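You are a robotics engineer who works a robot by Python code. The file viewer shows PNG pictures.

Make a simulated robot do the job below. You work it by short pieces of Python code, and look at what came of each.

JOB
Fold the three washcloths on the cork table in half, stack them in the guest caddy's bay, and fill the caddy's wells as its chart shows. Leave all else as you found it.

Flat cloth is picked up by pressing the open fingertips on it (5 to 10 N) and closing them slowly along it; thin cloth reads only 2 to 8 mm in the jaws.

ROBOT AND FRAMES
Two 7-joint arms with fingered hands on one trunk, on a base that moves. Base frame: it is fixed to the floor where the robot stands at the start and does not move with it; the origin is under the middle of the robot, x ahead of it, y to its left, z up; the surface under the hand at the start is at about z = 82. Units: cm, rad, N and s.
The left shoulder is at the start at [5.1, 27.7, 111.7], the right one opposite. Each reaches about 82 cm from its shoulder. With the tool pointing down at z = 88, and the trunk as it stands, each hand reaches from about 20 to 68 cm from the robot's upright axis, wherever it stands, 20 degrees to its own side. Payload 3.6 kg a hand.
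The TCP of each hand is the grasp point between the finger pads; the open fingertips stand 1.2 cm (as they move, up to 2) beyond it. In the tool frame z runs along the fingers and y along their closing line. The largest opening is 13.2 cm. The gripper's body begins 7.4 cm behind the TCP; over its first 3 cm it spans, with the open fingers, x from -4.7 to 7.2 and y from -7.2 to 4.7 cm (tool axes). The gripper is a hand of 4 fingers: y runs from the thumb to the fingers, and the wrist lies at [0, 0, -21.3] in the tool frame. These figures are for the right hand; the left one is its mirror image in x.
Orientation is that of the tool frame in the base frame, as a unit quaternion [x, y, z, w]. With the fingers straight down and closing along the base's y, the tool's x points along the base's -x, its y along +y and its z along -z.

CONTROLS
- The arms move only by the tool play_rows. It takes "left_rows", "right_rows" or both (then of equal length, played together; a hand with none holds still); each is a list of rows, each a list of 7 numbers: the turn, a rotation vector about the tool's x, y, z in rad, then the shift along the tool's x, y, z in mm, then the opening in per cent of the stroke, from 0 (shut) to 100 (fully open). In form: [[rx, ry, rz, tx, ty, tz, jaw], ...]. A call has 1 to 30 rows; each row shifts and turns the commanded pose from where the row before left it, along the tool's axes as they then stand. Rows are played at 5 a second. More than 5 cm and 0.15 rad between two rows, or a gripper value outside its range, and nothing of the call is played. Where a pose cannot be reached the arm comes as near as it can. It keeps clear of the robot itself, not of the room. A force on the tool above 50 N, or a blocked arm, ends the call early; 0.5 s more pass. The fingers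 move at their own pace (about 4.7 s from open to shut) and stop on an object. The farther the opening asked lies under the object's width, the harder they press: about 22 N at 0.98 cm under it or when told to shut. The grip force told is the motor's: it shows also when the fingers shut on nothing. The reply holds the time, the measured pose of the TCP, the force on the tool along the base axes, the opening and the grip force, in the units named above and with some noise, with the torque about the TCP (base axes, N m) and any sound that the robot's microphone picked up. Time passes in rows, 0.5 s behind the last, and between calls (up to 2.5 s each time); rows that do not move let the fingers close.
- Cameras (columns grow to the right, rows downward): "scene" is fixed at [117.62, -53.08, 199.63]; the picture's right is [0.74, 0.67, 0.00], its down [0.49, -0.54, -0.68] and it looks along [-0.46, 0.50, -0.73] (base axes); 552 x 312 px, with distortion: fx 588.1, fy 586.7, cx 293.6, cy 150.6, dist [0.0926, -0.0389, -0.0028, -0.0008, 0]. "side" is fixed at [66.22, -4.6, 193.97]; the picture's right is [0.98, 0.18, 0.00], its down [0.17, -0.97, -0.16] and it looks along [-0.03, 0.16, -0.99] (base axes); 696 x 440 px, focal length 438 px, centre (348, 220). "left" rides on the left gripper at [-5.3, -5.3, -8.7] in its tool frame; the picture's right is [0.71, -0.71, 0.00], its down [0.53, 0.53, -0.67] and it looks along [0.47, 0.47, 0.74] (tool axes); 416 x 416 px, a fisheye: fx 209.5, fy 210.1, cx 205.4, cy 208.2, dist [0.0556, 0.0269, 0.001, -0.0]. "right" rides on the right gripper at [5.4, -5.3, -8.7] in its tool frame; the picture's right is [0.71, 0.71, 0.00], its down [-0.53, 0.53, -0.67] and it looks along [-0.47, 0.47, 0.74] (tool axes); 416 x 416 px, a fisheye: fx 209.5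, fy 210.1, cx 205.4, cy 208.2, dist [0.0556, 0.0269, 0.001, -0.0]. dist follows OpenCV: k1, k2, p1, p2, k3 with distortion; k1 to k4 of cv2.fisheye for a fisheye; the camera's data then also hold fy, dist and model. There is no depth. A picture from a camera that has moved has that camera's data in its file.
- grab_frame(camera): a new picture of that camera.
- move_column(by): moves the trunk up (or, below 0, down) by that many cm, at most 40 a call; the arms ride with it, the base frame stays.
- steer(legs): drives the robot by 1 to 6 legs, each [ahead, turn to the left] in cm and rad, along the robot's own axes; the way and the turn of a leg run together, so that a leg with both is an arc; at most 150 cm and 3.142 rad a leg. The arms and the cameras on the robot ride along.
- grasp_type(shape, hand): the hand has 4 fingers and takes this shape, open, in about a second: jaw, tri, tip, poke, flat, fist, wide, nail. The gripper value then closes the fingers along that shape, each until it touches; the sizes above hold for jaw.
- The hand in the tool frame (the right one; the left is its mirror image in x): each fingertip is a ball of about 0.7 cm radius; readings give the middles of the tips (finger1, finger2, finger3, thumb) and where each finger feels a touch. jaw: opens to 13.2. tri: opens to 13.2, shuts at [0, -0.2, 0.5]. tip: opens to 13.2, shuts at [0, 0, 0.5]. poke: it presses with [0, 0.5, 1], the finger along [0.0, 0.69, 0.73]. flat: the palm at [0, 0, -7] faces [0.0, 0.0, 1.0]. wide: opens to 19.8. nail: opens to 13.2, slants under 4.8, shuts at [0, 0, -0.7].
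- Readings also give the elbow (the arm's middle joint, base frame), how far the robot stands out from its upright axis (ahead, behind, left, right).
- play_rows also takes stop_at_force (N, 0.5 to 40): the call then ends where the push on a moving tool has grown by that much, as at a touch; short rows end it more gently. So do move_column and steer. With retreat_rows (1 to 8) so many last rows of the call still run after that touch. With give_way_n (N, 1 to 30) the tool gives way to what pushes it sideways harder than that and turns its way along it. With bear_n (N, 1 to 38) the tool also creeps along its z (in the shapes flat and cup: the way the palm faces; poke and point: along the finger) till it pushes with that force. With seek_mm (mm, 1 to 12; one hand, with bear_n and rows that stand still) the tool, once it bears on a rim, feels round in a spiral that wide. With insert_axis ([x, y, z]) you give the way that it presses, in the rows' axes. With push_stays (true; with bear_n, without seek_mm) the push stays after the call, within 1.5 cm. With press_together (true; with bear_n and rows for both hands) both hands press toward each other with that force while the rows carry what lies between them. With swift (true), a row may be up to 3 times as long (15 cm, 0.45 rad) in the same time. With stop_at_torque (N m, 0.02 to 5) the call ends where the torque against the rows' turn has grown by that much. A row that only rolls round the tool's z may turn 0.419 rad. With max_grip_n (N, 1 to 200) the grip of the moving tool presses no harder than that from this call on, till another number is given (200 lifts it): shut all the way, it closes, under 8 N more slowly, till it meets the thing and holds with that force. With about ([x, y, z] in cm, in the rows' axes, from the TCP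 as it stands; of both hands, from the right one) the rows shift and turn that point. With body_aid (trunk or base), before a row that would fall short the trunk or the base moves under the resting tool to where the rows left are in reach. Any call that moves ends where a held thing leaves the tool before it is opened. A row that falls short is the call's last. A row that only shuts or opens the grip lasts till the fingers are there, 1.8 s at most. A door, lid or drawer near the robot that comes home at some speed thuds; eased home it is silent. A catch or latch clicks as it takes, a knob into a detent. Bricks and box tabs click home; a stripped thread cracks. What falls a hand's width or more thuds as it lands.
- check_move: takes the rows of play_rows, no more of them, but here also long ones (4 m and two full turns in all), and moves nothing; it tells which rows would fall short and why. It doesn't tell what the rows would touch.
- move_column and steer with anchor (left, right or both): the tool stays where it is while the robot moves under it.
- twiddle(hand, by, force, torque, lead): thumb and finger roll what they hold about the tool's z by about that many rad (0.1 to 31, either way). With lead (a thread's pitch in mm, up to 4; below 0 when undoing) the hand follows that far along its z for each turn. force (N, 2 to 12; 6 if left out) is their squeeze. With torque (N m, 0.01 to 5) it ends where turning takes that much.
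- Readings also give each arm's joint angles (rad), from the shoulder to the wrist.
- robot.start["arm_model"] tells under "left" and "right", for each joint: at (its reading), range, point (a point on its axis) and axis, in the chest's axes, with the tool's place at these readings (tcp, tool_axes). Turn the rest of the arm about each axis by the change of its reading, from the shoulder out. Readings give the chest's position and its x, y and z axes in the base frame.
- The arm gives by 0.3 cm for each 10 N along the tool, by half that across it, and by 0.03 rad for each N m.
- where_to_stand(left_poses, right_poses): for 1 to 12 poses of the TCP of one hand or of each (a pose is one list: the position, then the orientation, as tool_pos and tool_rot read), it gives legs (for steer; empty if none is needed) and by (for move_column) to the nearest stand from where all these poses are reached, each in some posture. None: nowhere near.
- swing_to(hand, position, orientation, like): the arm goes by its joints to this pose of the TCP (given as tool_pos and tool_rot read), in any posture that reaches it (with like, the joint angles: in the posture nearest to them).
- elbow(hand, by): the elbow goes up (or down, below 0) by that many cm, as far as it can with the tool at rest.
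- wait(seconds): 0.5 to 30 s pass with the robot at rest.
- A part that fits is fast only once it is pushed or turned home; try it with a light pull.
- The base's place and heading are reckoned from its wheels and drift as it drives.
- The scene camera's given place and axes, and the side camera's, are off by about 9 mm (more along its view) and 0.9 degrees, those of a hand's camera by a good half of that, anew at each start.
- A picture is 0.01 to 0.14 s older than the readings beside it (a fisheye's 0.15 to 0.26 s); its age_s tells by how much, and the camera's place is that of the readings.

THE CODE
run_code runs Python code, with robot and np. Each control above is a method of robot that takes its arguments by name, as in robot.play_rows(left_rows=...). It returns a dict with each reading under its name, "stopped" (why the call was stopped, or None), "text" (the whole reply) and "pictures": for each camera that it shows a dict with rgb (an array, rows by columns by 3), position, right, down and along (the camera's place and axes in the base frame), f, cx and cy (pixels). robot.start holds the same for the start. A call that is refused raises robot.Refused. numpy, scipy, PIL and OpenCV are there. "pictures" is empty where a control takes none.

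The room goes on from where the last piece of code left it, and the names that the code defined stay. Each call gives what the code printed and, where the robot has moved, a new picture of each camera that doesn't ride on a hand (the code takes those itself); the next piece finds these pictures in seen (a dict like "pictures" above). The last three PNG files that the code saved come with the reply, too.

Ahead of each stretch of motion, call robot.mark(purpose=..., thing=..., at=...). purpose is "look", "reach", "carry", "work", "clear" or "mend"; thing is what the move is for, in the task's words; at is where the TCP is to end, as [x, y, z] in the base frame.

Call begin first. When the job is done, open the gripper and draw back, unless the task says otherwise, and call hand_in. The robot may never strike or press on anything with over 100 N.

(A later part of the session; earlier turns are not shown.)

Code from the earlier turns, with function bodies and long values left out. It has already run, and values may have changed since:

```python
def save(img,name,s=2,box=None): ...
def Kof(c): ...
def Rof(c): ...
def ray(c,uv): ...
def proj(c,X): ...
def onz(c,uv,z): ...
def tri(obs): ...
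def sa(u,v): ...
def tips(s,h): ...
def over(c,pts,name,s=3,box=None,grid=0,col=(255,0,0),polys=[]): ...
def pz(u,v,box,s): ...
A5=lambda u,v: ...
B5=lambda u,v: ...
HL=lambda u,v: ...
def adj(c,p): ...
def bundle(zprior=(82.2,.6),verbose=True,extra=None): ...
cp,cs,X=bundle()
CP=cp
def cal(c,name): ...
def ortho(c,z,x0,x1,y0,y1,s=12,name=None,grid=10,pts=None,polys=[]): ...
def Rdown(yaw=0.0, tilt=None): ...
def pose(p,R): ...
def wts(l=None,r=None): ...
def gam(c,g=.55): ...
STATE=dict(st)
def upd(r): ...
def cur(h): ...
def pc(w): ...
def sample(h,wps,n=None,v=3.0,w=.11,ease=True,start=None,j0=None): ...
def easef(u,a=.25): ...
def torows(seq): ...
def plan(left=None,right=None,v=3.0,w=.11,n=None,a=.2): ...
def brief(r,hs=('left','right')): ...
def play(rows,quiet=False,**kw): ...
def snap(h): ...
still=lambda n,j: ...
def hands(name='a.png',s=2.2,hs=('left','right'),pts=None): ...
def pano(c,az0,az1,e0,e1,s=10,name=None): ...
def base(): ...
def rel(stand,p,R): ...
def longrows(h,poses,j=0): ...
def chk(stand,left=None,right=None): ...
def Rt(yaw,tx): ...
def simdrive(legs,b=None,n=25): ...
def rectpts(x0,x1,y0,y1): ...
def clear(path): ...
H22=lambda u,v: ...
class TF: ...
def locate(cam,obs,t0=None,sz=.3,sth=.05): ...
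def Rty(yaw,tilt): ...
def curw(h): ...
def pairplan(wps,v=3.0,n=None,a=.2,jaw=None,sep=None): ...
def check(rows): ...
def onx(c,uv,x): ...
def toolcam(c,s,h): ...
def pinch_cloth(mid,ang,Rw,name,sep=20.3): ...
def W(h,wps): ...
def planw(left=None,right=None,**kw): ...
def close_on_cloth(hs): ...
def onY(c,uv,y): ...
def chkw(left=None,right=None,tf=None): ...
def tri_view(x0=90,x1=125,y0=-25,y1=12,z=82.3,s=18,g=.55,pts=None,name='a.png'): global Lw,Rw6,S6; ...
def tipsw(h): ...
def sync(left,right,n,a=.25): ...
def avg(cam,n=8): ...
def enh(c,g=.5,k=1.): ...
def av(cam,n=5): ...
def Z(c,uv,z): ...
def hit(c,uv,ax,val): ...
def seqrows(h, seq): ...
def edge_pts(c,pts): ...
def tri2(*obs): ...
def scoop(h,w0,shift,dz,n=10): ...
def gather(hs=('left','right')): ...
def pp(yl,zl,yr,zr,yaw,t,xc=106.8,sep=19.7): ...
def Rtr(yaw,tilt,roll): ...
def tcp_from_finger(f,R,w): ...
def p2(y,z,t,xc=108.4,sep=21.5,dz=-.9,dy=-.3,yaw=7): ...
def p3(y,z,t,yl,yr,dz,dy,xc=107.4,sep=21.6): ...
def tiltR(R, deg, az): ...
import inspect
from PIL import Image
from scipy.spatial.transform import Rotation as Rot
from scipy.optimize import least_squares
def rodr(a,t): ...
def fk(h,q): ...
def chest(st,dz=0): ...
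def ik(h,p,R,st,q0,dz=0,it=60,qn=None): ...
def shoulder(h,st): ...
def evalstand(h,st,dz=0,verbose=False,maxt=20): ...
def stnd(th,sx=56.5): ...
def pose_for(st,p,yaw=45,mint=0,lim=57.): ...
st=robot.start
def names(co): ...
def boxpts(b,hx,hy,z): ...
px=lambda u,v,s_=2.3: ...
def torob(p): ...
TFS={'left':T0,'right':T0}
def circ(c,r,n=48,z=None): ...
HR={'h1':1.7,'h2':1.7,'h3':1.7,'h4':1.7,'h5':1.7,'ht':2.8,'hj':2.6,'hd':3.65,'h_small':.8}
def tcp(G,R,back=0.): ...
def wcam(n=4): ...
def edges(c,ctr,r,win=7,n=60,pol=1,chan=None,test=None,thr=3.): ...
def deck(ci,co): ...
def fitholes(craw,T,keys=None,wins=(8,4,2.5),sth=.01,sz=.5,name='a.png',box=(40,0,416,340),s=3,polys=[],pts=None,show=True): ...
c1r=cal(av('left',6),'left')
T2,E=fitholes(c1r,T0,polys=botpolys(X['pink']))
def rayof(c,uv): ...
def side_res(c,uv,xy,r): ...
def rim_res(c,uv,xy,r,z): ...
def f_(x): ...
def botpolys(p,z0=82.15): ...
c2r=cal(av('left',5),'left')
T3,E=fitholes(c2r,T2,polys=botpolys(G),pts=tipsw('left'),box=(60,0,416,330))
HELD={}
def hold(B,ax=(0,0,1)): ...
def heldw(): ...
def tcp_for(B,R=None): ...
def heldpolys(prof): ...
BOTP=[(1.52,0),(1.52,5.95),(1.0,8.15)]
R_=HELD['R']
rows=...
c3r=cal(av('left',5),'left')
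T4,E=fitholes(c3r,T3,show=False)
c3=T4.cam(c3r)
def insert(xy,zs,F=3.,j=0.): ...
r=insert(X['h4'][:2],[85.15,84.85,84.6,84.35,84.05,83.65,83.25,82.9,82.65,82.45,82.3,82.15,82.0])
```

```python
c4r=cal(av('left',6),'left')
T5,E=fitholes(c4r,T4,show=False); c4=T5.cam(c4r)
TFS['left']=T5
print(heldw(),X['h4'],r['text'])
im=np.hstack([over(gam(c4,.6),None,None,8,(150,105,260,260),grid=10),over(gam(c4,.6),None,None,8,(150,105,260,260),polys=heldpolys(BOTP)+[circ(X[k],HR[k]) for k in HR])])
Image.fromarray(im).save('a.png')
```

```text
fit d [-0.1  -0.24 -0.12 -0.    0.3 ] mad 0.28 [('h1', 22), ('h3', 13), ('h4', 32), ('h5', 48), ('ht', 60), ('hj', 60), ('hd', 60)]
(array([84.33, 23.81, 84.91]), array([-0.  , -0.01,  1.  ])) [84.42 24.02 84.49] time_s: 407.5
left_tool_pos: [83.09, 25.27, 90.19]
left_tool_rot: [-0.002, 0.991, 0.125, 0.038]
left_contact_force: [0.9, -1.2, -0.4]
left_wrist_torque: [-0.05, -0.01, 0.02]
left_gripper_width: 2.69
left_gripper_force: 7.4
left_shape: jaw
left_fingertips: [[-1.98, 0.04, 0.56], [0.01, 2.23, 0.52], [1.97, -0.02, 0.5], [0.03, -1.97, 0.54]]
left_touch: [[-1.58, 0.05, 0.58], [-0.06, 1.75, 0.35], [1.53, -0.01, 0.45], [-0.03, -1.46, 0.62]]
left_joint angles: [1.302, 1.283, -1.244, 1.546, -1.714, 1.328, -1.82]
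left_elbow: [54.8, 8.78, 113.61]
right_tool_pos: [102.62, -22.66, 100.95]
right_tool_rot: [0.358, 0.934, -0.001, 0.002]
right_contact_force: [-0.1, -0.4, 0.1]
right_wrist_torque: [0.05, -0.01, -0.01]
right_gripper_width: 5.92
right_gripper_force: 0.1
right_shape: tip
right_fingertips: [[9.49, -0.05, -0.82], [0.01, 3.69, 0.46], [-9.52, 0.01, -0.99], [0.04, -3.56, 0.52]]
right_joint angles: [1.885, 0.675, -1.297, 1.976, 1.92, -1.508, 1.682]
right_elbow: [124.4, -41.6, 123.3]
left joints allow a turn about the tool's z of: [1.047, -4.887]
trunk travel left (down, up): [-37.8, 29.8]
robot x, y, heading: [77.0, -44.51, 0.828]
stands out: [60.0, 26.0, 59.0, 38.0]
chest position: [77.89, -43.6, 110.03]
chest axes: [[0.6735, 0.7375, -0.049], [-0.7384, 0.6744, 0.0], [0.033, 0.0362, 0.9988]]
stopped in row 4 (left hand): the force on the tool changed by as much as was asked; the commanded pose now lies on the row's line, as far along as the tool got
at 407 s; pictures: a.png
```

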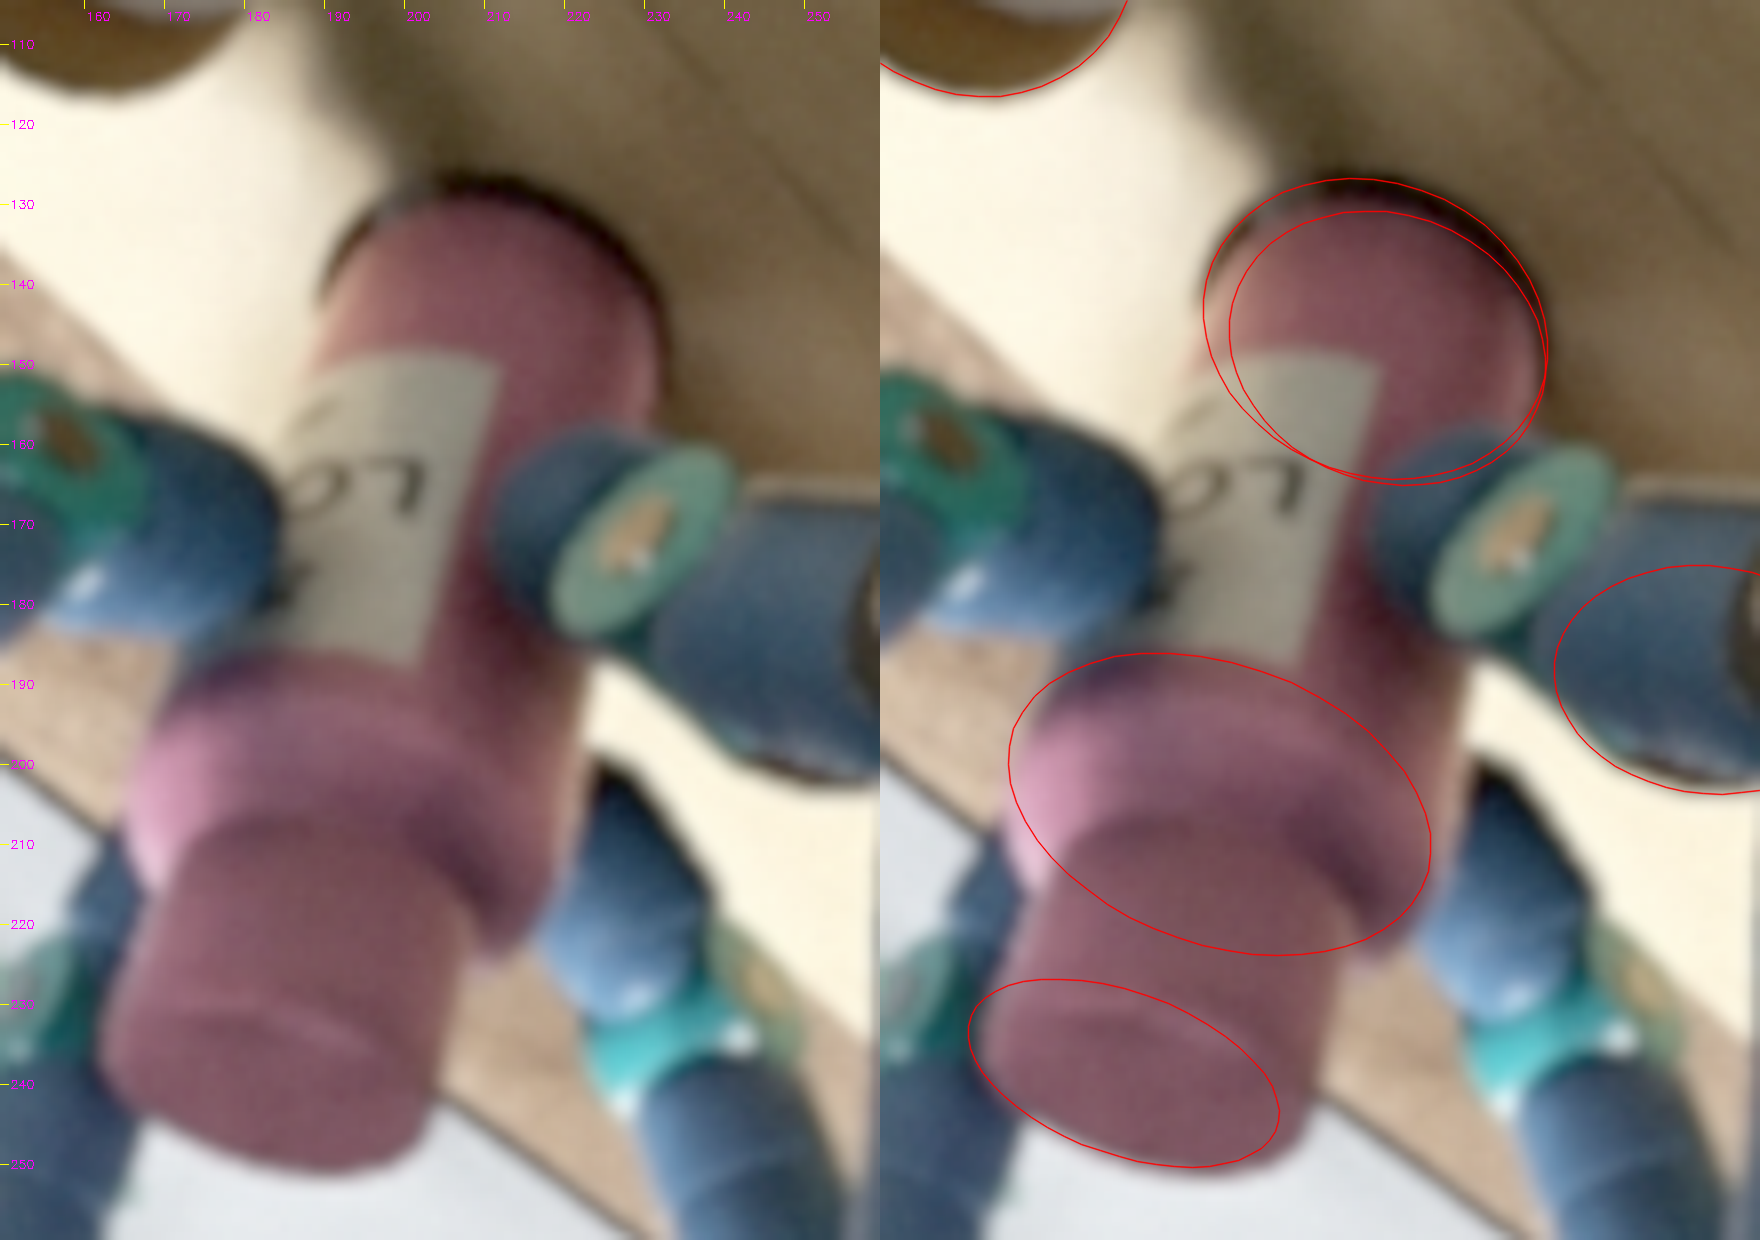

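```python
f0=heldw()[0]; print(f0)
r=insert(f0[:2]+[.12,-.15],[f0[2]-d for d in (.1,.35,.65,1.0,1.35,1.7,1.95,2.15,2.3,2.45,2.6,2.75)],F=3.5)
```

```text
[84.33 23.81 84.91]
t 410.0 stopped stopped in row 10 (left hand): the force on the tool changed by as much as was asked; the commanded pose now lies on the row's line, as far along as the tool got F [0.7, 0.0, 0.6] w 2.69 foot [84.38 23.71 82.96] [('left_touch', [[-1.53, 0.02, 0.56], [-0.04, 1.79, 0.4], [1.42, 0.03, 0.5], [-0.02, -1.54, 0.59]]), ('stopped in row 10 (left hand)', "the force on the tool changed by as much as was asked; the commanded pose now lies on the row's line, as far along as the tool got")]
at 410 s; pictures: scene, side
```

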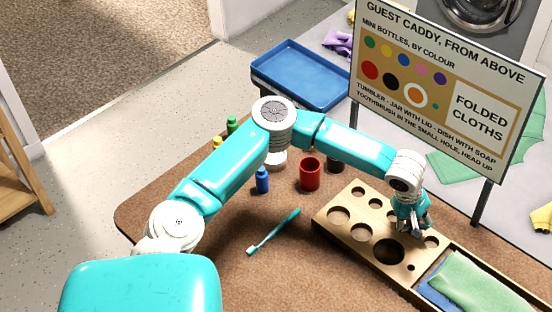

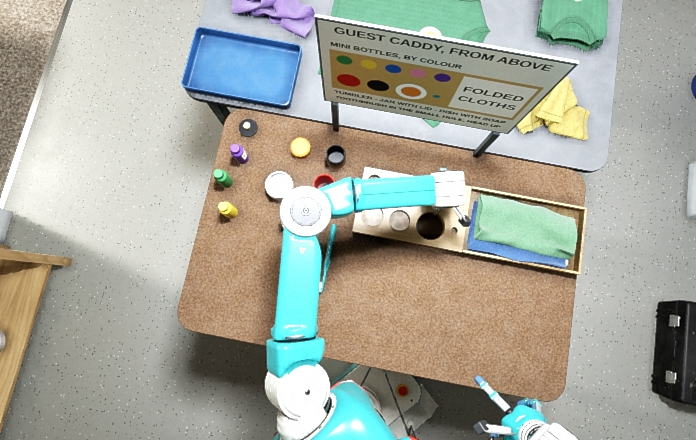

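```python
def avp(cam='left',n=6):
    ps=[snap(cam) for _ in range(n)]; p=dict(ps[-1]); p['rgb']=np.mean([q['rgb'].astype(float) for q in ps],0).round().astype(np.uint8)
    sd=[]
    for k in('position','right','down','along'):
        A=np.array([q[k] for q in ps],float); p[k]=A.mean(0); sd.append(A.std(0).max())
    print('pose sd',np.round(sd,4)); return p
c5raw=avp(); c5r=cal(c5raw,'left')
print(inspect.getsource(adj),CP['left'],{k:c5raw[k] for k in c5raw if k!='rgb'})
T6,E=fitholes(c5r,T5,show=False); c5=T6.cam(c5r); TFS['left']=T6
print(heldw())
over(gam(c5,.6),None,'a.png',3.4,(60,0,416,300),polys=heldpolys(BOTP)+[circ(X[k],HR[k]) for k in HR])
def fit6(craw,T,keys=None,n=60):
    c=T.cam(craw); keys=keys or list(HR)
    E=[(k,edges(c,X[k],HR[k],2.5,n,test=deck)) for k in keys]; E=[(k,e) for k,e in E if len(e)>=12]
    P3=np.vstack([circ(X[k],HR[k],n)[[a[0] for a in e]] for k,e in E]); U=np.vstack([[a[1] for a in e] for k,e in E]); N=np.vstack([[a[2] for a in e] for k,e in E])
    def cx(x):
        d=dict(c); Q=Rot.from_rotvec(x[3:6]); d['position']=np.array(c['position'])+x[:3]
        for k in('right','down','along'): d[k]=Q.apply(c[k])
        return d
    so=least_squares(lambda x:np.r_[((proj(cx(x),P3)-U)*N).sum(1)+x[6]],np.zeros(7),loss='cauchy',f_scale=.7)
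    print(so.x[:3].round(2),np.degrees(so.x[3:6]).round(2),so.x[6].round(2),'mad %.2f'%np.median(abs(so.fun)),[k for k,e in E]); return cx(so.x)
for cr,T_ in((c1r,T2),(c2r,T3),(c3r,T4),(c4r,T5),(c5r,T6)): fit6(cr,T_); print('   T',T_.w(cur('left')[0]).round(2),round(T_.th,4))
```

```text
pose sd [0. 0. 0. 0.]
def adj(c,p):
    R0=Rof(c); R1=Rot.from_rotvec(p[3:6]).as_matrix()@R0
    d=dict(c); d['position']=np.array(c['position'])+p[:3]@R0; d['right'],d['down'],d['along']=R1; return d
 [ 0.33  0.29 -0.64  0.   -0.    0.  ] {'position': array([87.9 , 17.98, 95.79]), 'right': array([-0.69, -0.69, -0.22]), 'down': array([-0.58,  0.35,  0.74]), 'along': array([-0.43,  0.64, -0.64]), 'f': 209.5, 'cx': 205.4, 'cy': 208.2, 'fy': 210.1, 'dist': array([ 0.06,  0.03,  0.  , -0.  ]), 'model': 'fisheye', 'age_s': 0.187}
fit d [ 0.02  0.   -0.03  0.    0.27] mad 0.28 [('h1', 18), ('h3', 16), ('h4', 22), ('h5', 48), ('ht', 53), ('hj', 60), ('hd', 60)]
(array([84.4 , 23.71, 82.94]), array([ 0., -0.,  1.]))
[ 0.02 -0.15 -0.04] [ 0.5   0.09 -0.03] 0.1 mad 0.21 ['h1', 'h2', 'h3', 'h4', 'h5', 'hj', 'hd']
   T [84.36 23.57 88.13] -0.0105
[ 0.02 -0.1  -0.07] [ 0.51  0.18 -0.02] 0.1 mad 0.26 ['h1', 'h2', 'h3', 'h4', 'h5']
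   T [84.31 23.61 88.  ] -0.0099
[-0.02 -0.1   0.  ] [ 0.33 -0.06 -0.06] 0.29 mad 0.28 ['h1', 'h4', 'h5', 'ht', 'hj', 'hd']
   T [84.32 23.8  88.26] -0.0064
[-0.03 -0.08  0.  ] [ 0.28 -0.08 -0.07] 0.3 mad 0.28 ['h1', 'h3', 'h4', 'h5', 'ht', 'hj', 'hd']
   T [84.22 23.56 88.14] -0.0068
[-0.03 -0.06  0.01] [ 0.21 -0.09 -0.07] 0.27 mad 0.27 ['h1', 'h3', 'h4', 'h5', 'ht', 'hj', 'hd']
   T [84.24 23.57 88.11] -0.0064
at 410 s; pictures: a.png
```

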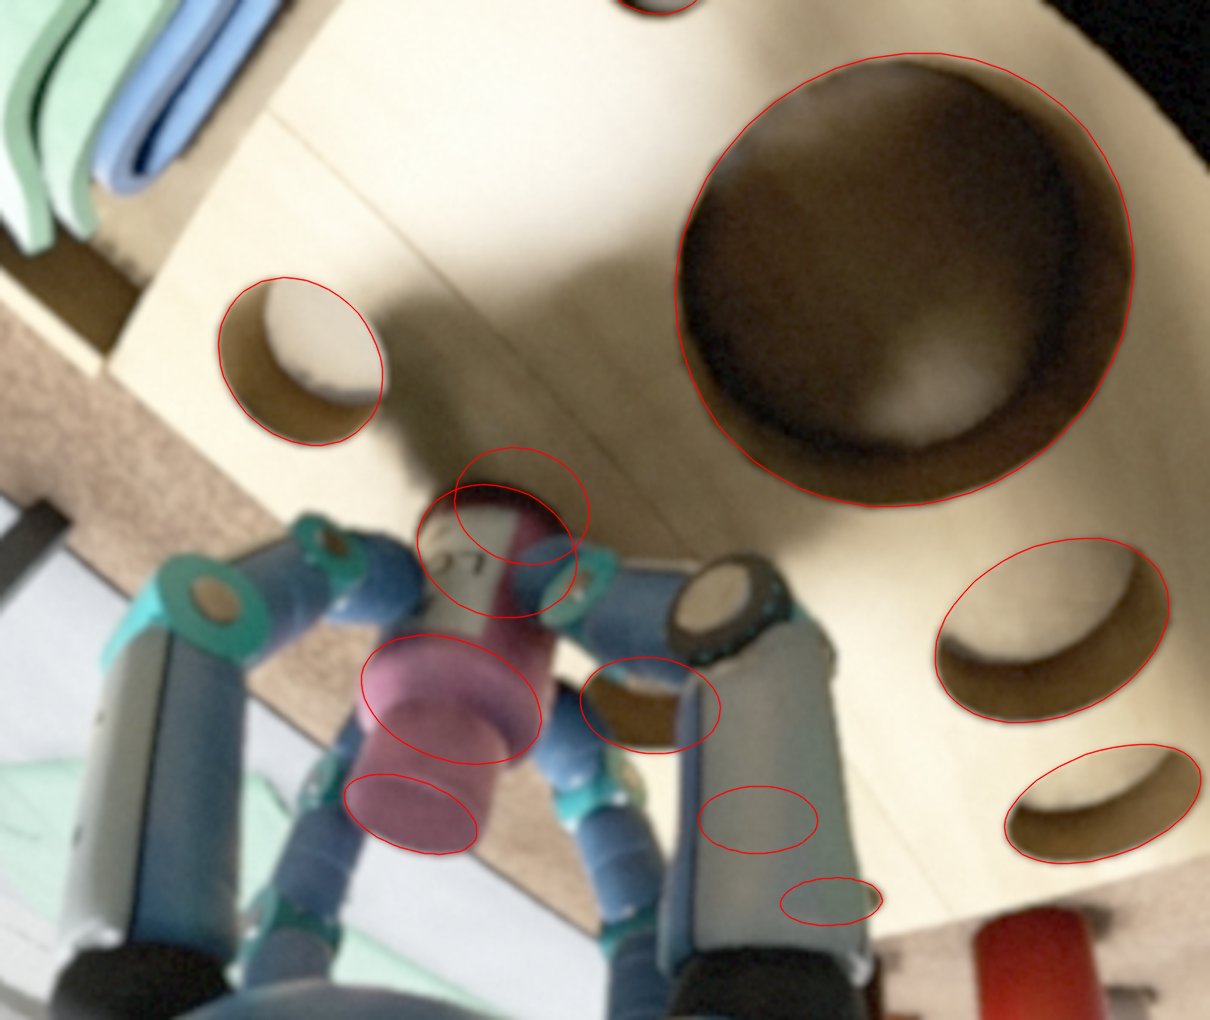

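```python
def release(w,upv,nxt,v=3.2,n0=None):
    """open to w cm in place, then rise by upv and flow on through nxt waypoints"""
    r=play({'left_rows':still(1,pc(w))},quiet=True); print('opened',r['left_gripper_width'],r['stopped'],r['left_contact_force'])
    p,R=curw('left')
    return [(p+np.array(upv)*.55,R,pc(w)),(p+np.array(upv),R,pc(w))]+nxt
p,R=curw('left')
robot.mark(purpose='clear',thing='pink bottle',at=[float(x) for x in TFS['left'].o(p+[-.1,-.5,5.2])])
Rd=Rty(60,0); hov=np.r_[X['dish'][:2],91.6]
wp=release(4.6,[-.1,-.5,5.2],[((76,22.5,94.5),Rot.from_rotvec((Rd*R.inv()).as_rotvec()*.2)*R,pc(5.5)),(hov,Rd,pc(9.2))])
rows=planw(left=wp,v=3.3)
print(len(rows['left_rows']))
if check(rows):
    robot.mark(purpose='reach',thing='soap dish',at=[float(x) for x in TFS['left'].o(np.r_[X['dish'][:2],85.2])])
    r=play(rows)
```

```text
opened 4.44 None [0.1, 0.1, 0.4]
18
['every row is in reach']
t 415.8 stopped: None
  left pos [42.97, 20.33, 91.64] rot [-0.504, 0.864, -0.002, -0.001] F [0.3, 0.2, 0.4] w 9.03 gf 0.1 elb [35.9, -5.8, 123.3]
  + left joints allow a turn about the tool's z of [1.222, -4.712]
at 416 s; pictures: scene, side
```

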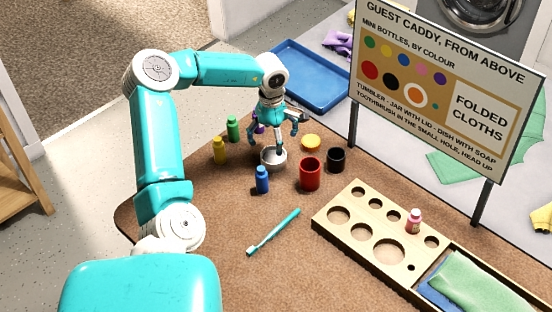

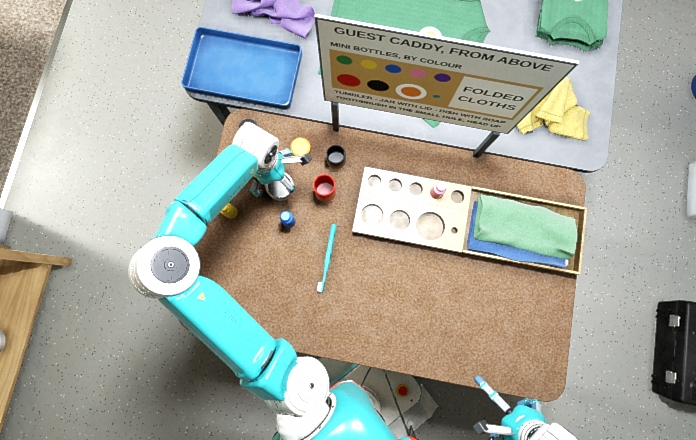

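```python
d1r=cal(av('left',6),'left'); d1=TFS['left'].cam(d1r)
ZT=81.9
def itempolys(dz=-.25):
    out=[]
    for k in('blue','yellow','green','purple'): out+=[circ(X[k],1.0,z=ZT+8.15),circ(X[k],1.52,z=ZT)]
    out+=[circ(X['dish'],3.45,z=X['dish'][2]+dz),circ(X['dish'],3.45,z=ZT),circ(X['soap'],2.65,z=X['soap'][2]+dz),circ(X['knob'],.7,z=X['knob'][2]+dz),circ(X['jar'],2.3,z=X['jar'][2]+dz),circ(X['tumb'],2.65,z=X['tumb'][2]+dz)]
    return out
over(gam(d1,.85),tipsw('left'),'a.png',3.3,(0,0,416,320),grid=20,polys=itempolys())
print(STATE['left_joint angles'],curw('left')[0])
```

```text
[1.007, 2.143, -1.478, 1.618, -1.101, 1.168, -1.728] [44.02 18.96 91.5 ]
at 416 s; pictures: a.png
```

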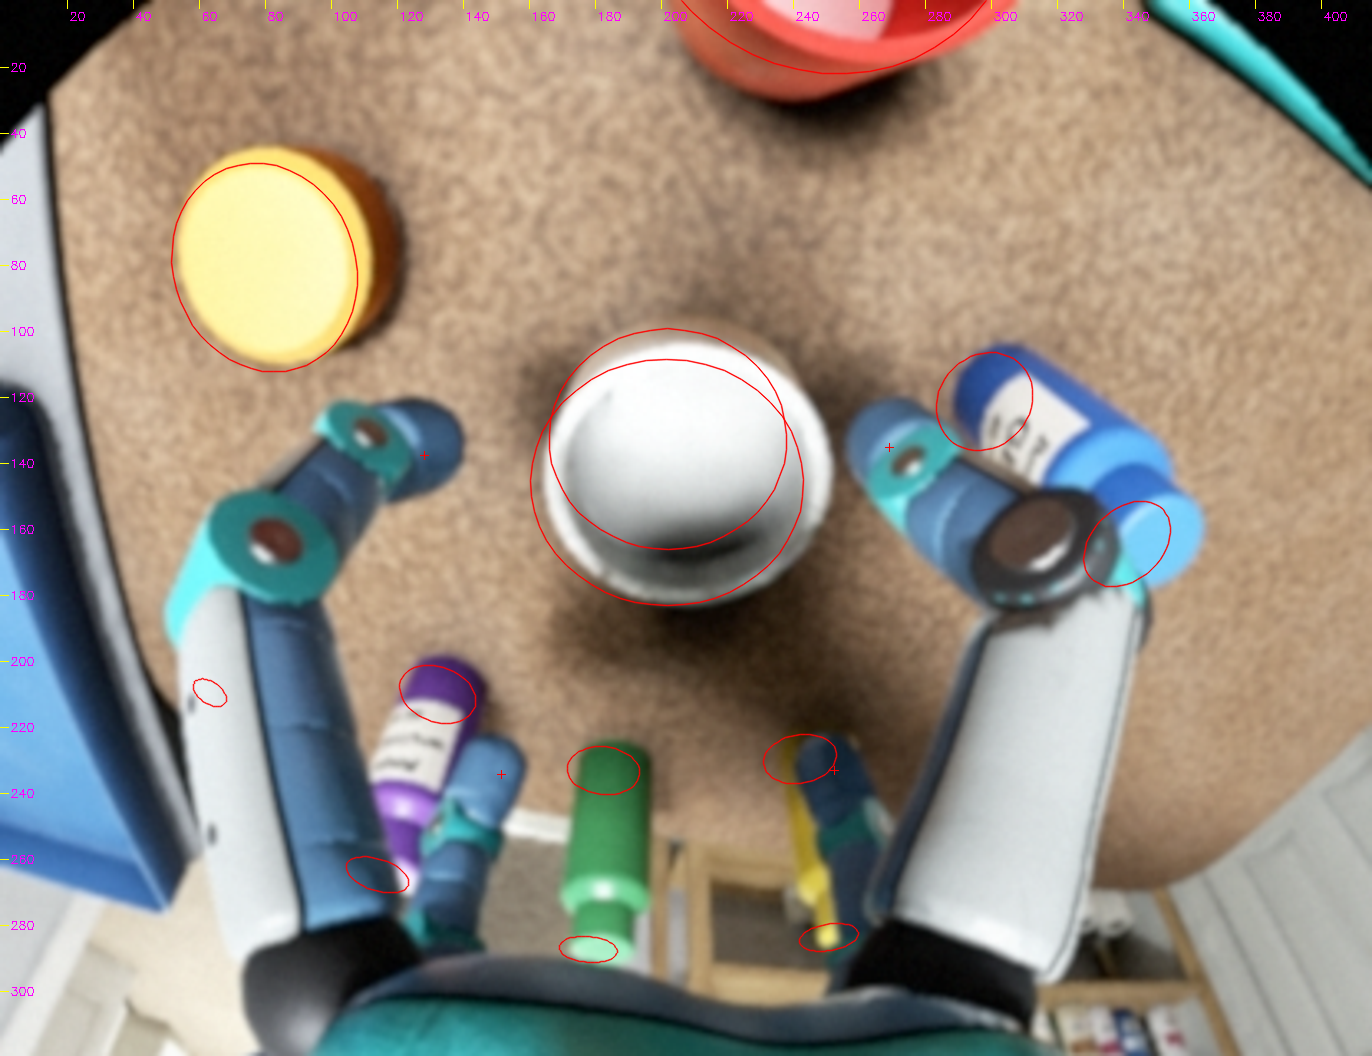

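```python
ZT=82.15
q_=lambda u,v,s_=3.3,b=(0,0):((u+.5)/s_-.5+b[0],(v+.5)/s_-.5+b[1])
def fitcirc(c,ctr,r,pol=-1,chan=None,wins=(8,4,2.5),test=None,fix_r=False,thr=3.):
    ctr=np.array(ctr,float)
    for w_ in wins:
        e=edges(c,ctr,r,w_,60,pol,chan,test,thr); Q=np.array([Z(c,a[1],ctr[2]) for a in e])[:,:2]
        so=least_squares(lambda x:np.r_[np.linalg.norm(Q-x[:2],axis=1)-x[2],(x[2]-r)*(30 if fix_r else 0)],np.r_[ctr[:2],r],loss='cauchy',f_scale=.05); ctr[:2]=so.x[:2]; r=so.x[2]
    return ctr,r,np.array([a[1] for a in e]),np.median(abs(so.fun))
cs_,rs_,Us,m_=fitcirc(d1,X['soap']+[.2,-.4,0],2.65); print('soap',cs_,rs_,m_)
cd_,rd_,Ud,m_=fitcirc(d1,X['dish']+[.2,-.5,0],3.45,chan=[0,0,1]); print('dish',cd_,rd_,m_)
Tb=TFS['left']; cc=np.r_[X['dish'][:2],0]
def f_(x):
    c=TF(x[:3],x[3],cc).cam(d1); o=[]
    for k,u in(('blue',q_(1161,541)),('green',q_(605,950))): o+=list((proj(c,X[k])[0]-u)*.08)
    o+=[rim_res(c,q_(448,656),X['purple'][:2],1.55,ZT)*.6,rim_res(c,q_(614,741),X['green'][:2],1.55,ZT)*.6,rim_res(c,q_(990,349),X['blue'][:2],1.55,ZT),side_res(c,q_(1090,403),X['blue'][:2],1.55),side_res(c,q_(980,440),X['blue'][:2],1.55)]
    o+=[rim_res(c,q_(*u),X['tumb'][:2],2.65,ZT)*.5 for u in((790,101),(720,78))]
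    o+=[rim_res(c,u,X['soap'][:2],x[4],X['soap'][2])*.25 for u in Us[::2]]
    o+=[rim_res(c,u,X['dish'][:2],x[5],x[6])*.25 for u in Ud[::2]]
    return o+[x[3]/.01*.1,(x[6]-85.26)*.1]
so=least_squares(f_,[0,0,0,0,2.65,3.45,85.26],loss='soft_l1',f_scale=.1); print(so.x.round(3),so.fun[:11].round(2))
def compose(D,T): return TF(D.w(T.w(T.c))-T.c,T.th+D.th,T.c)
TL=compose(TF(so.x[:3],so.x[3],cc),Tb); d1=TL.cam(d1r)
cd_,rd_,Ud,m_=fitcirc(d1,X['dish'],3.45,chan=[0,0,1],wins=(3,2.5)); print('dish',cd_,rd_,m_)
def itempolys():
    out=[]
    for k in('blue','yellow','green','purple'): out+=[circ(X[k],1.0),circ(X[k],1.55,z=ZT)]
    return out+[circ(X['dish'],3.45),circ(X['soap'],2.65),circ(X['soap'],2.65,z=ZT),circ(X['knob'],.7),circ(X['jar'],2.3),circ(X['tumb'],2.65),circ(X['tumb'],2.65,z=ZT)]
over(gam(d1,1.2),None,'a.png',3.3,(0,0,416,320),grid=20,polys=itempolys())
im=np.hstack([over(gam(d1,2),None,None,8,(150,85,265,200),grid=10),over(gam(d1,2),None,None,8,(150,85,265,200),polys=[circ(cd_,rd_),circ(cd_,rd_,z=ZT),circ(cd_,rd_-.4,z=ZT+.4),circ(cd_,rd_-.4)])]); Image.fromarray(im).save('b.png')
```

```text
soap [47.62 29.86 83.8 ] 2.671092823129875 0.004684690233597966
dish [44.46 18.48 85.26] 3.5621778461228284 0.014152406551692476
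[-0.42  0.46 -0.   -0.    2.67  3.58 85.15] [-0.1  -0.09 -0.04 -0.04  0.21  0.16  0.06 -0.29 -0.11  0.08  0.09]
dish [44.04 18.93 85.26] 3.56198960229936 0.014132168820891522
at 416 s; pictures: a.png, b.png
```

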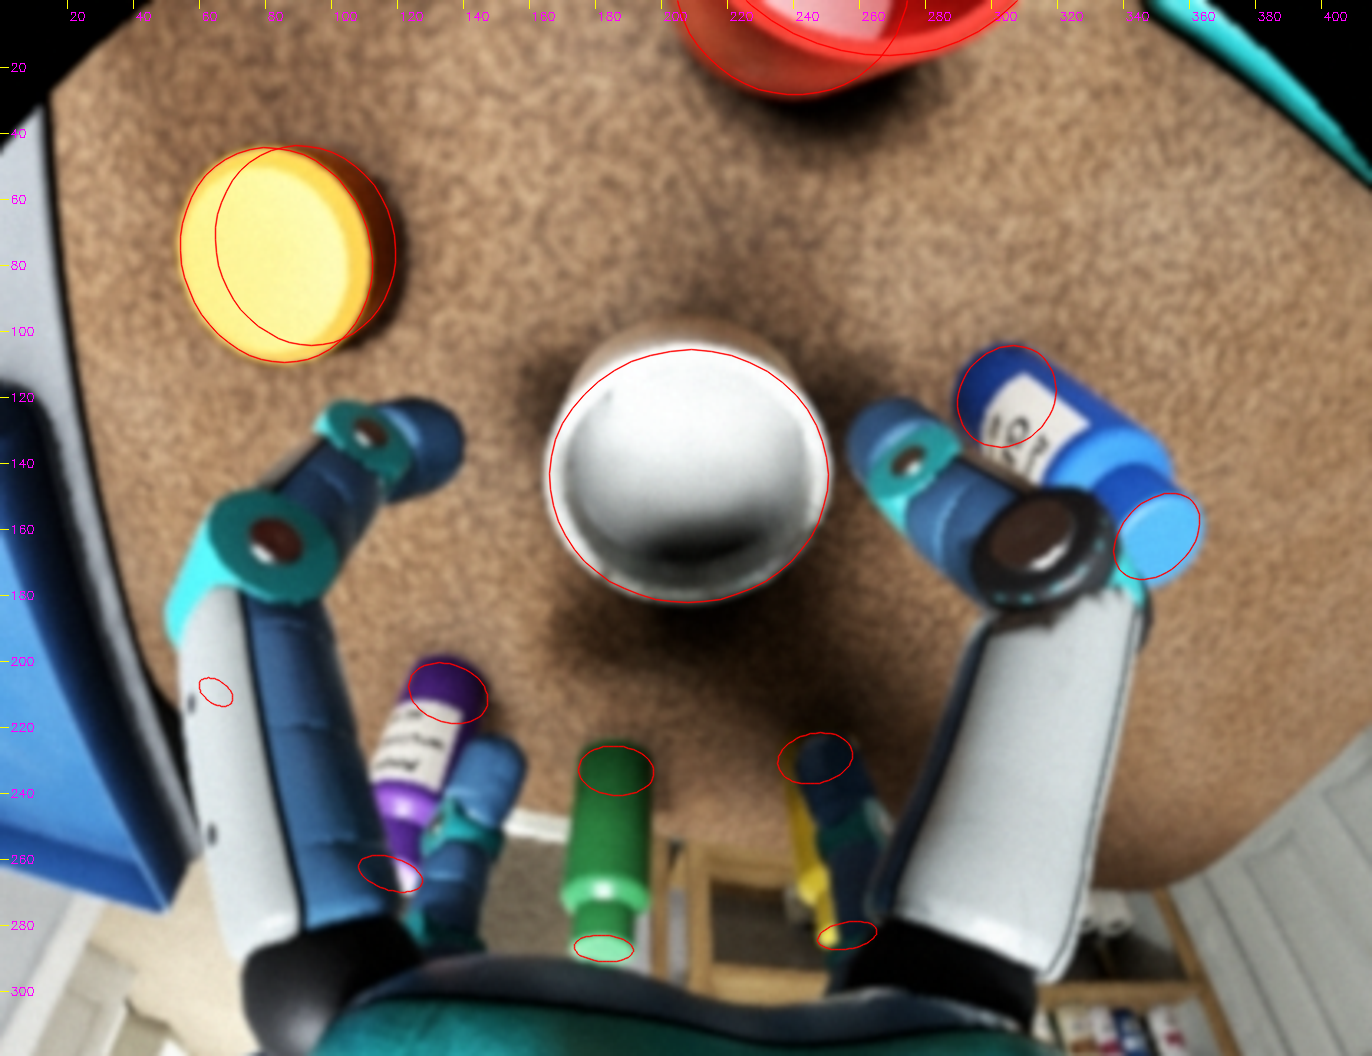

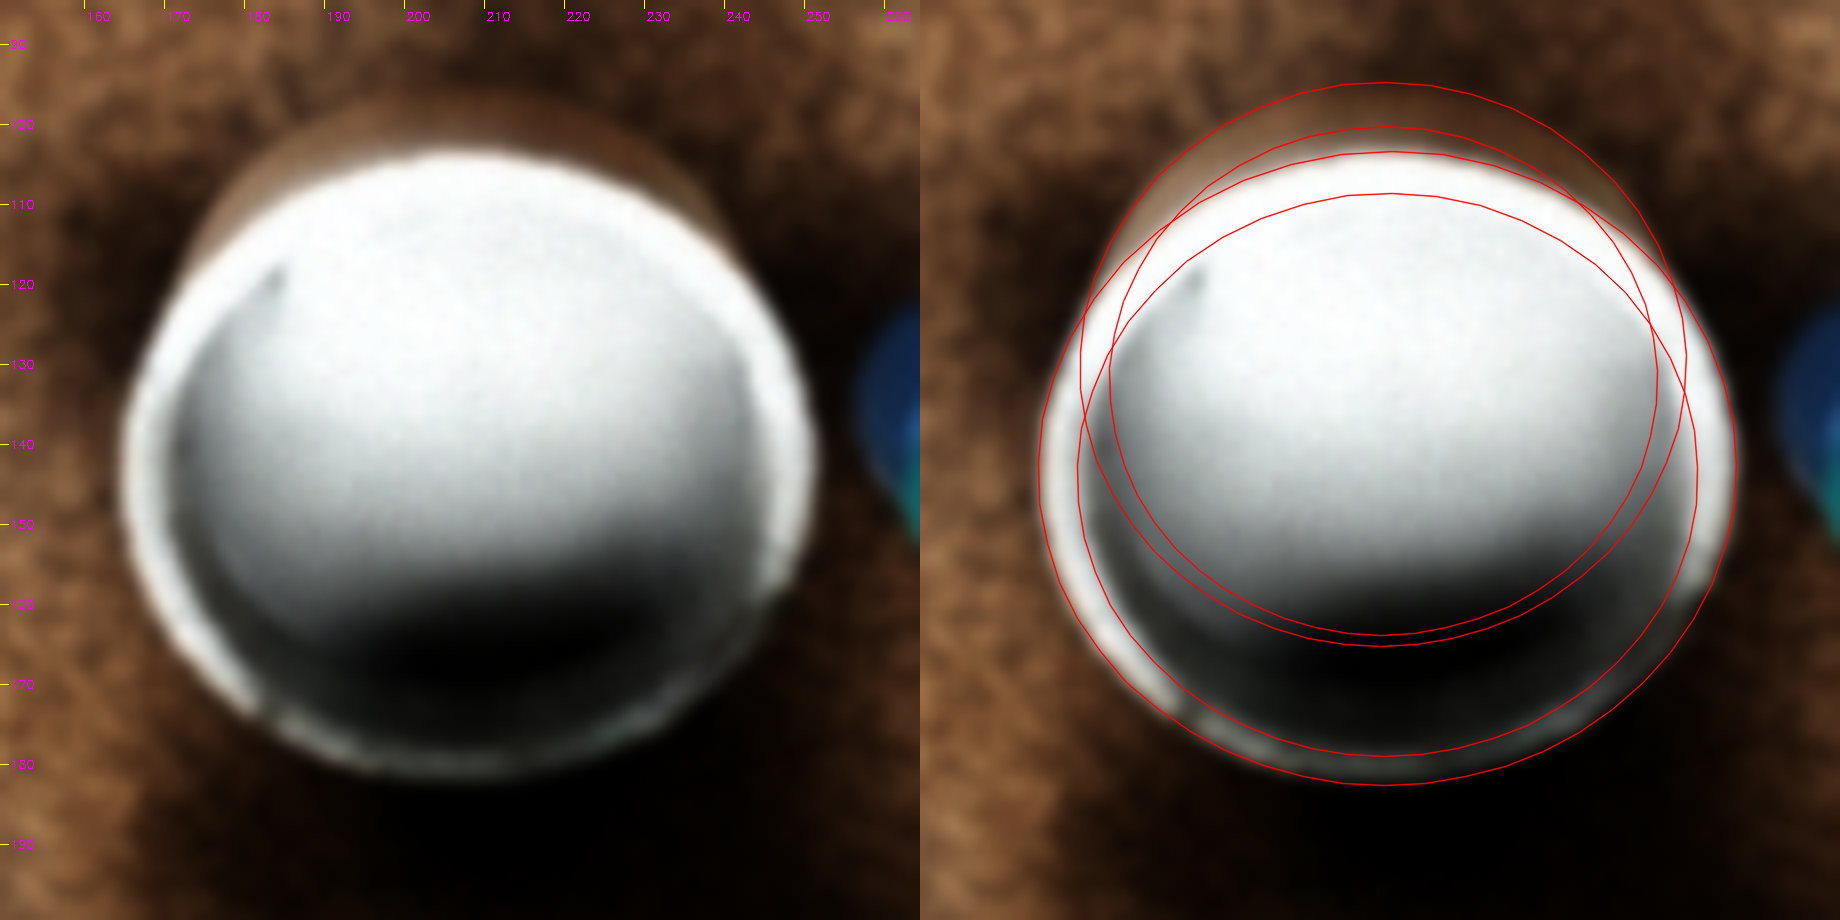

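```python
TC=T6; TFS['left']=TL
def planm(wps,**kw): return plan(left=[(T.o(np.array(p,float)),T.oR(R),j) for T,p,R,j in wps],**kw)
def grip(G,R,w,F,v=1.4,via=[]):
    rows=planw(left=via+[(tcp(G,R),R,pc(w))],v=v); rows['left_rows']+=still(1,0.)
    r=play(rows,quiet=True,max_grip_n=F)
    print('t',r['time_s'],'stopped',r['stopped'],'w',r['left_gripper_width'],'gf',r['left_gripper_force'],'F',r['left_contact_force'],'touch',r.get('left_touch'),'tips',r['left_fingertips'])
    return r
def ntouch(r): return sum(1 for t in (r.get('left_touch') or []) if t is not None and len(t)==3)
def holdtips(zfoot):
    t=tipsw('left'); c=t.mean(0); hold([c[0],c[1],zfoot]); print('held at',c.round(2),HELD['B'].round(2))
G=np.array([44.03,18.92,84.7])
robot.mark(purpose='reach',thing='soap dish',at=[float(x) for x in TL.o(tcp(G,Rd))])
r=grip(G,Rd,8.6,9)
if not r['stopped'] and ntouch(r)==4 and 6.4<r['left_gripper_width']<7.3:
    holdtips(ZT); Rn=Rty(50,0)
    HELD['B']=np.array([0,0,HELD['B'][2]]); HELD['ax']=np.array([0,0,-1.])
    rows=planm([(TL,tcp_for([44.1,18.9,86.5],Rd),Rd,0),(TL,tcp_for([47.5,18.7,91.4],Rd),Rd,0),(TC,tcp_for([66,17,91.6],Rn),Rn,0),(TC,tcp_for([81.5,15.2,88],Rn),Rn,0),(TC,tcp_for([*X['hd'][:2],85.4],Rn),Rn,0)],v=2.9)
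    HELD['R']=Rn
    print(len(rows['left_rows']))
    if check(rows):
        robot.mark(purpose='carry',thing='soap dish to its well',at=[float(x) for x in TC.o(tcp_for([*X['hd'][:2],82.4]))])
        r=play(rows); TFS['left']=TC
```

```text
t 419.2 stopped None w 6.33 gf 9.5 F [0.0, 0.2, 0.3] touch [[-3.36, -0.12, 0.5], [0.08, 3.46, 0.44], [3.5, -0.02, 0.5], [0.03, -3.38, 0.44]] tips [[-3.81, 0.05, 0.45], [0.03, 3.77, 0.38], [3.8, 0.06, 0.52], [-0.02, -3.78, 0.52]]
at 419 s; pictures: scene, side
```

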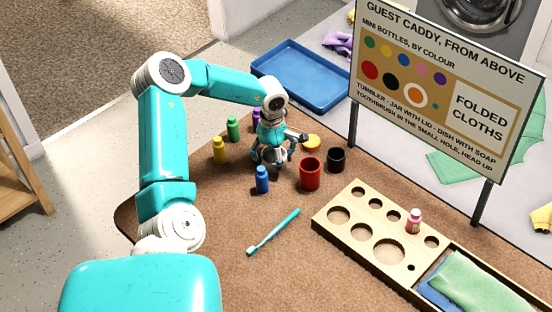

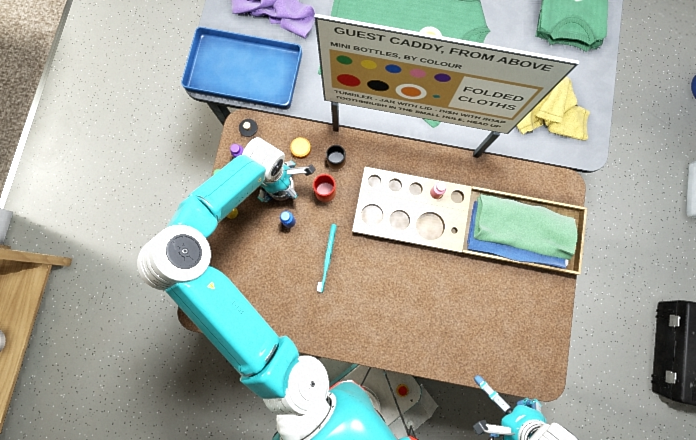

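```python
d2r=cal(av('left',6),'left'); d2=TL.cam(d2r)
print(tipsw('left'),tipsw('left').mean(0))
for z_ in (84.9,85.1,85.3):
    c_,r_,U_,m_=fitcirc(d2,[44.03,18.92,z_],3.48,chan=[0,0,1],wins=(5,3,2.5),test=lambda i,o:i[0]>.85*i[2]); print(c_,r_,m_,len(U_))
over(gam(d2,1.),tipsw('left'),'a.png',5,(100,90,320,290),grid=20,polys=itempolys()+[circ(X['dish'],3.45,z=ZT)])
```

```text
[[45.96 22.26 84.76]
 [40.81 20.8  84.81]
 [42.14 15.68 84.67]
 [47.38 17.06 84.7 ]] [44.07 18.95 84.74]
[43.55 18.91 84.9 ] 3.7288136065168107 0.01759702383336048 60
[43.71 18.94 85.1 ] 3.6520595533640043 0.017141743521194908 60
[43.88 18.98 85.3 ] 3.575351663543881 0.01728270779273844 60
at 419 s; pictures: a.png
```

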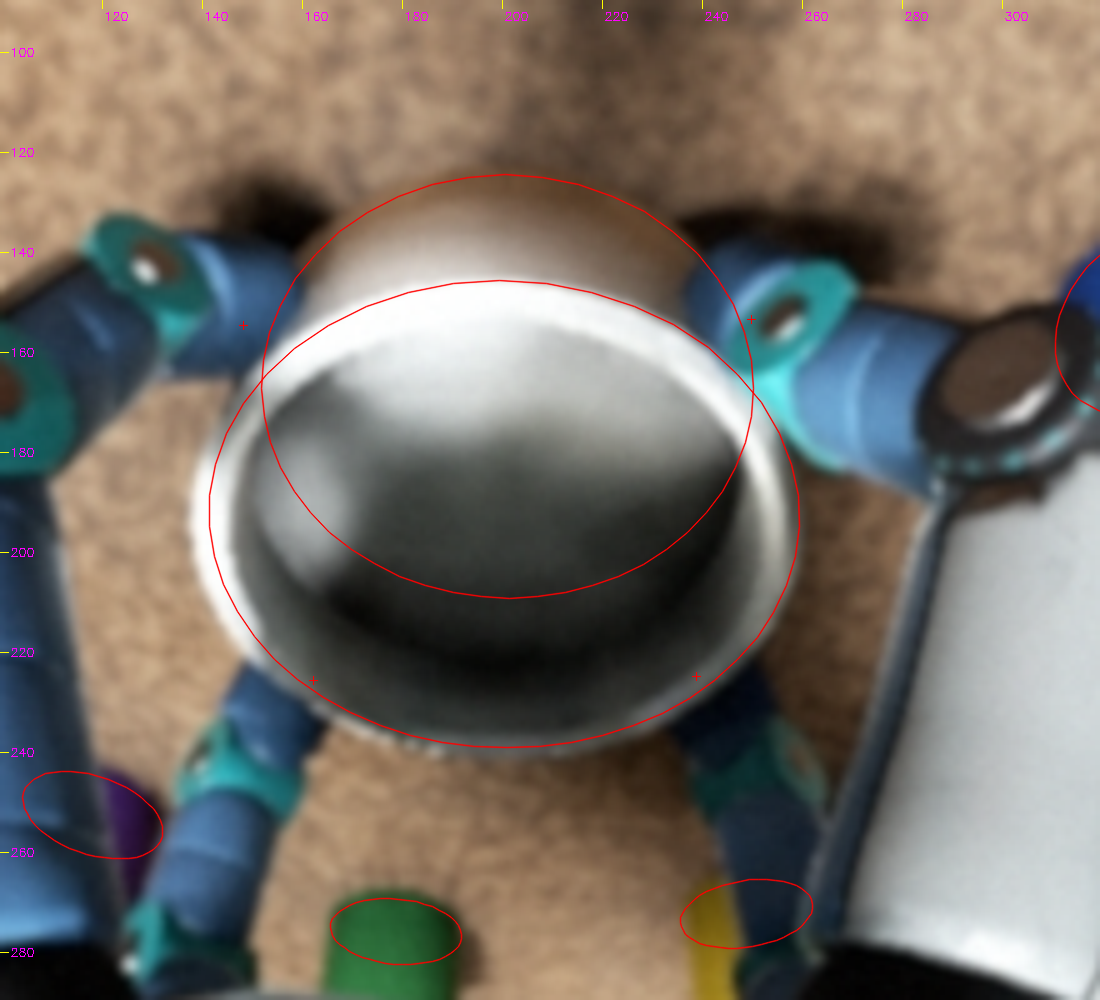

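```python
holdtips(82.35); Rn=Rty(50,0)
HELD['B']=np.array([0,0,HELD['B'][2]]); HELD['ax']=np.array([0,0,-1.])
rows=planm([(TL,tcp_for([44.1,18.9,86.5],Rd),Rd,0),(TL,tcp_for([47.0,18.8,91.4],Rd),Rd,0),(TC,tcp_for([66,17,91.6],Rn),Rn,0),(TC,tcp_for([81.5,15.2,88.3],Rn),Rn,0),(TC,tcp_for([*X['hd'][:2],85.4],Rn),Rn,0)],v=2.9)
HELD['R']=Rn
print(len(rows['left_rows']))
if check(rows):
    robot.mark(purpose='carry',thing='soap dish to its well',at=[float(x) for x in TC.o(tcp_for([*X['hd'][:2],82.6]))])
    r=play(rows); TFS['left']=TC
```

```text
held at [44.07 18.95 84.74] [0.01 0.03 2.85]
21
['every row is in reach']
t 424.6 stopped: None
  left pos [83.04, 16.57, 88.35] rot [-0.424, 0.906, 0.002, -0.001] F [0.1, 0.1, -0.4] w 6.3 gf 8.8 elb [55.29, 9.01, 112.48]
  + left_touch [[-3.4, 0.06, 0.47], [-0.01, 3.42, 0.44], [3.44, -0.05, 0.45], [0.03, -3.45, 0.52]]
  + left joints allow a turn about the tool's z of [2.094, -3.84]
at 425 s; pictures: scene, side
```

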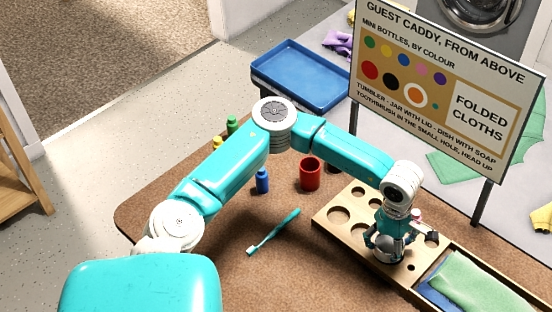

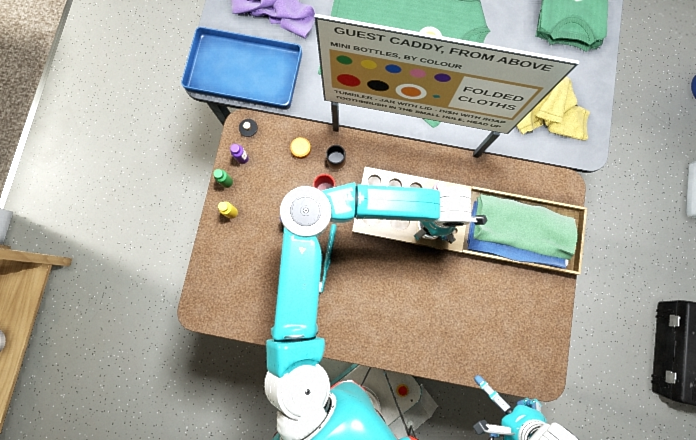

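```python
d3r=cal(av('left',6),'left')
TC2,E=fitholes(d3r,TC,show=False); TFS['left']=TC2; d3=TC2.cam(d3r)
print(heldw(),X['hd'],tipsw('left').mean(0))
B_=heldw()[0]
c_,r_,U_,m_=fitcirc(d3,B_+[0,0,3.15],3.5,chan=[0,0,1],wins=(3,2.5)); print(c_,r_,m_,len(U_))
over(gam(d3,1.),None,'a.png',3.6,(30,20,400,320),grid=20,polys=heldpolys([(3.45,0),(3.45,3.15)])+[circ(X[k],HR[k]) for k in HR])
fit6(d3r,TC2);
```

```text
fit d [-0.06  0.01  0.1  -0.    0.07] mad 0.49 [('h2', 17), ('h4', 29), ('h5', 52), ('ht', 60), ('hj', 27), ('hd', 16), ('h_small', 30)]
(array([84.  , 14.97, 85.46]), array([ 0., -0.,  1.])) [84.13 15.08 84.49] [83.99 14.98 87.85]
[83.95 15.03 88.61] 3.5148941732453105 0.017378490699499816 53
[ 0.13  0.06 -0.17] [-0.08  0.61  0.09] 0.11 mad 0.26 ['h2', 'h4', 'h5', 'ht', 'hj', 'hd', 'h_small']
at 425 s; pictures: a.png
```

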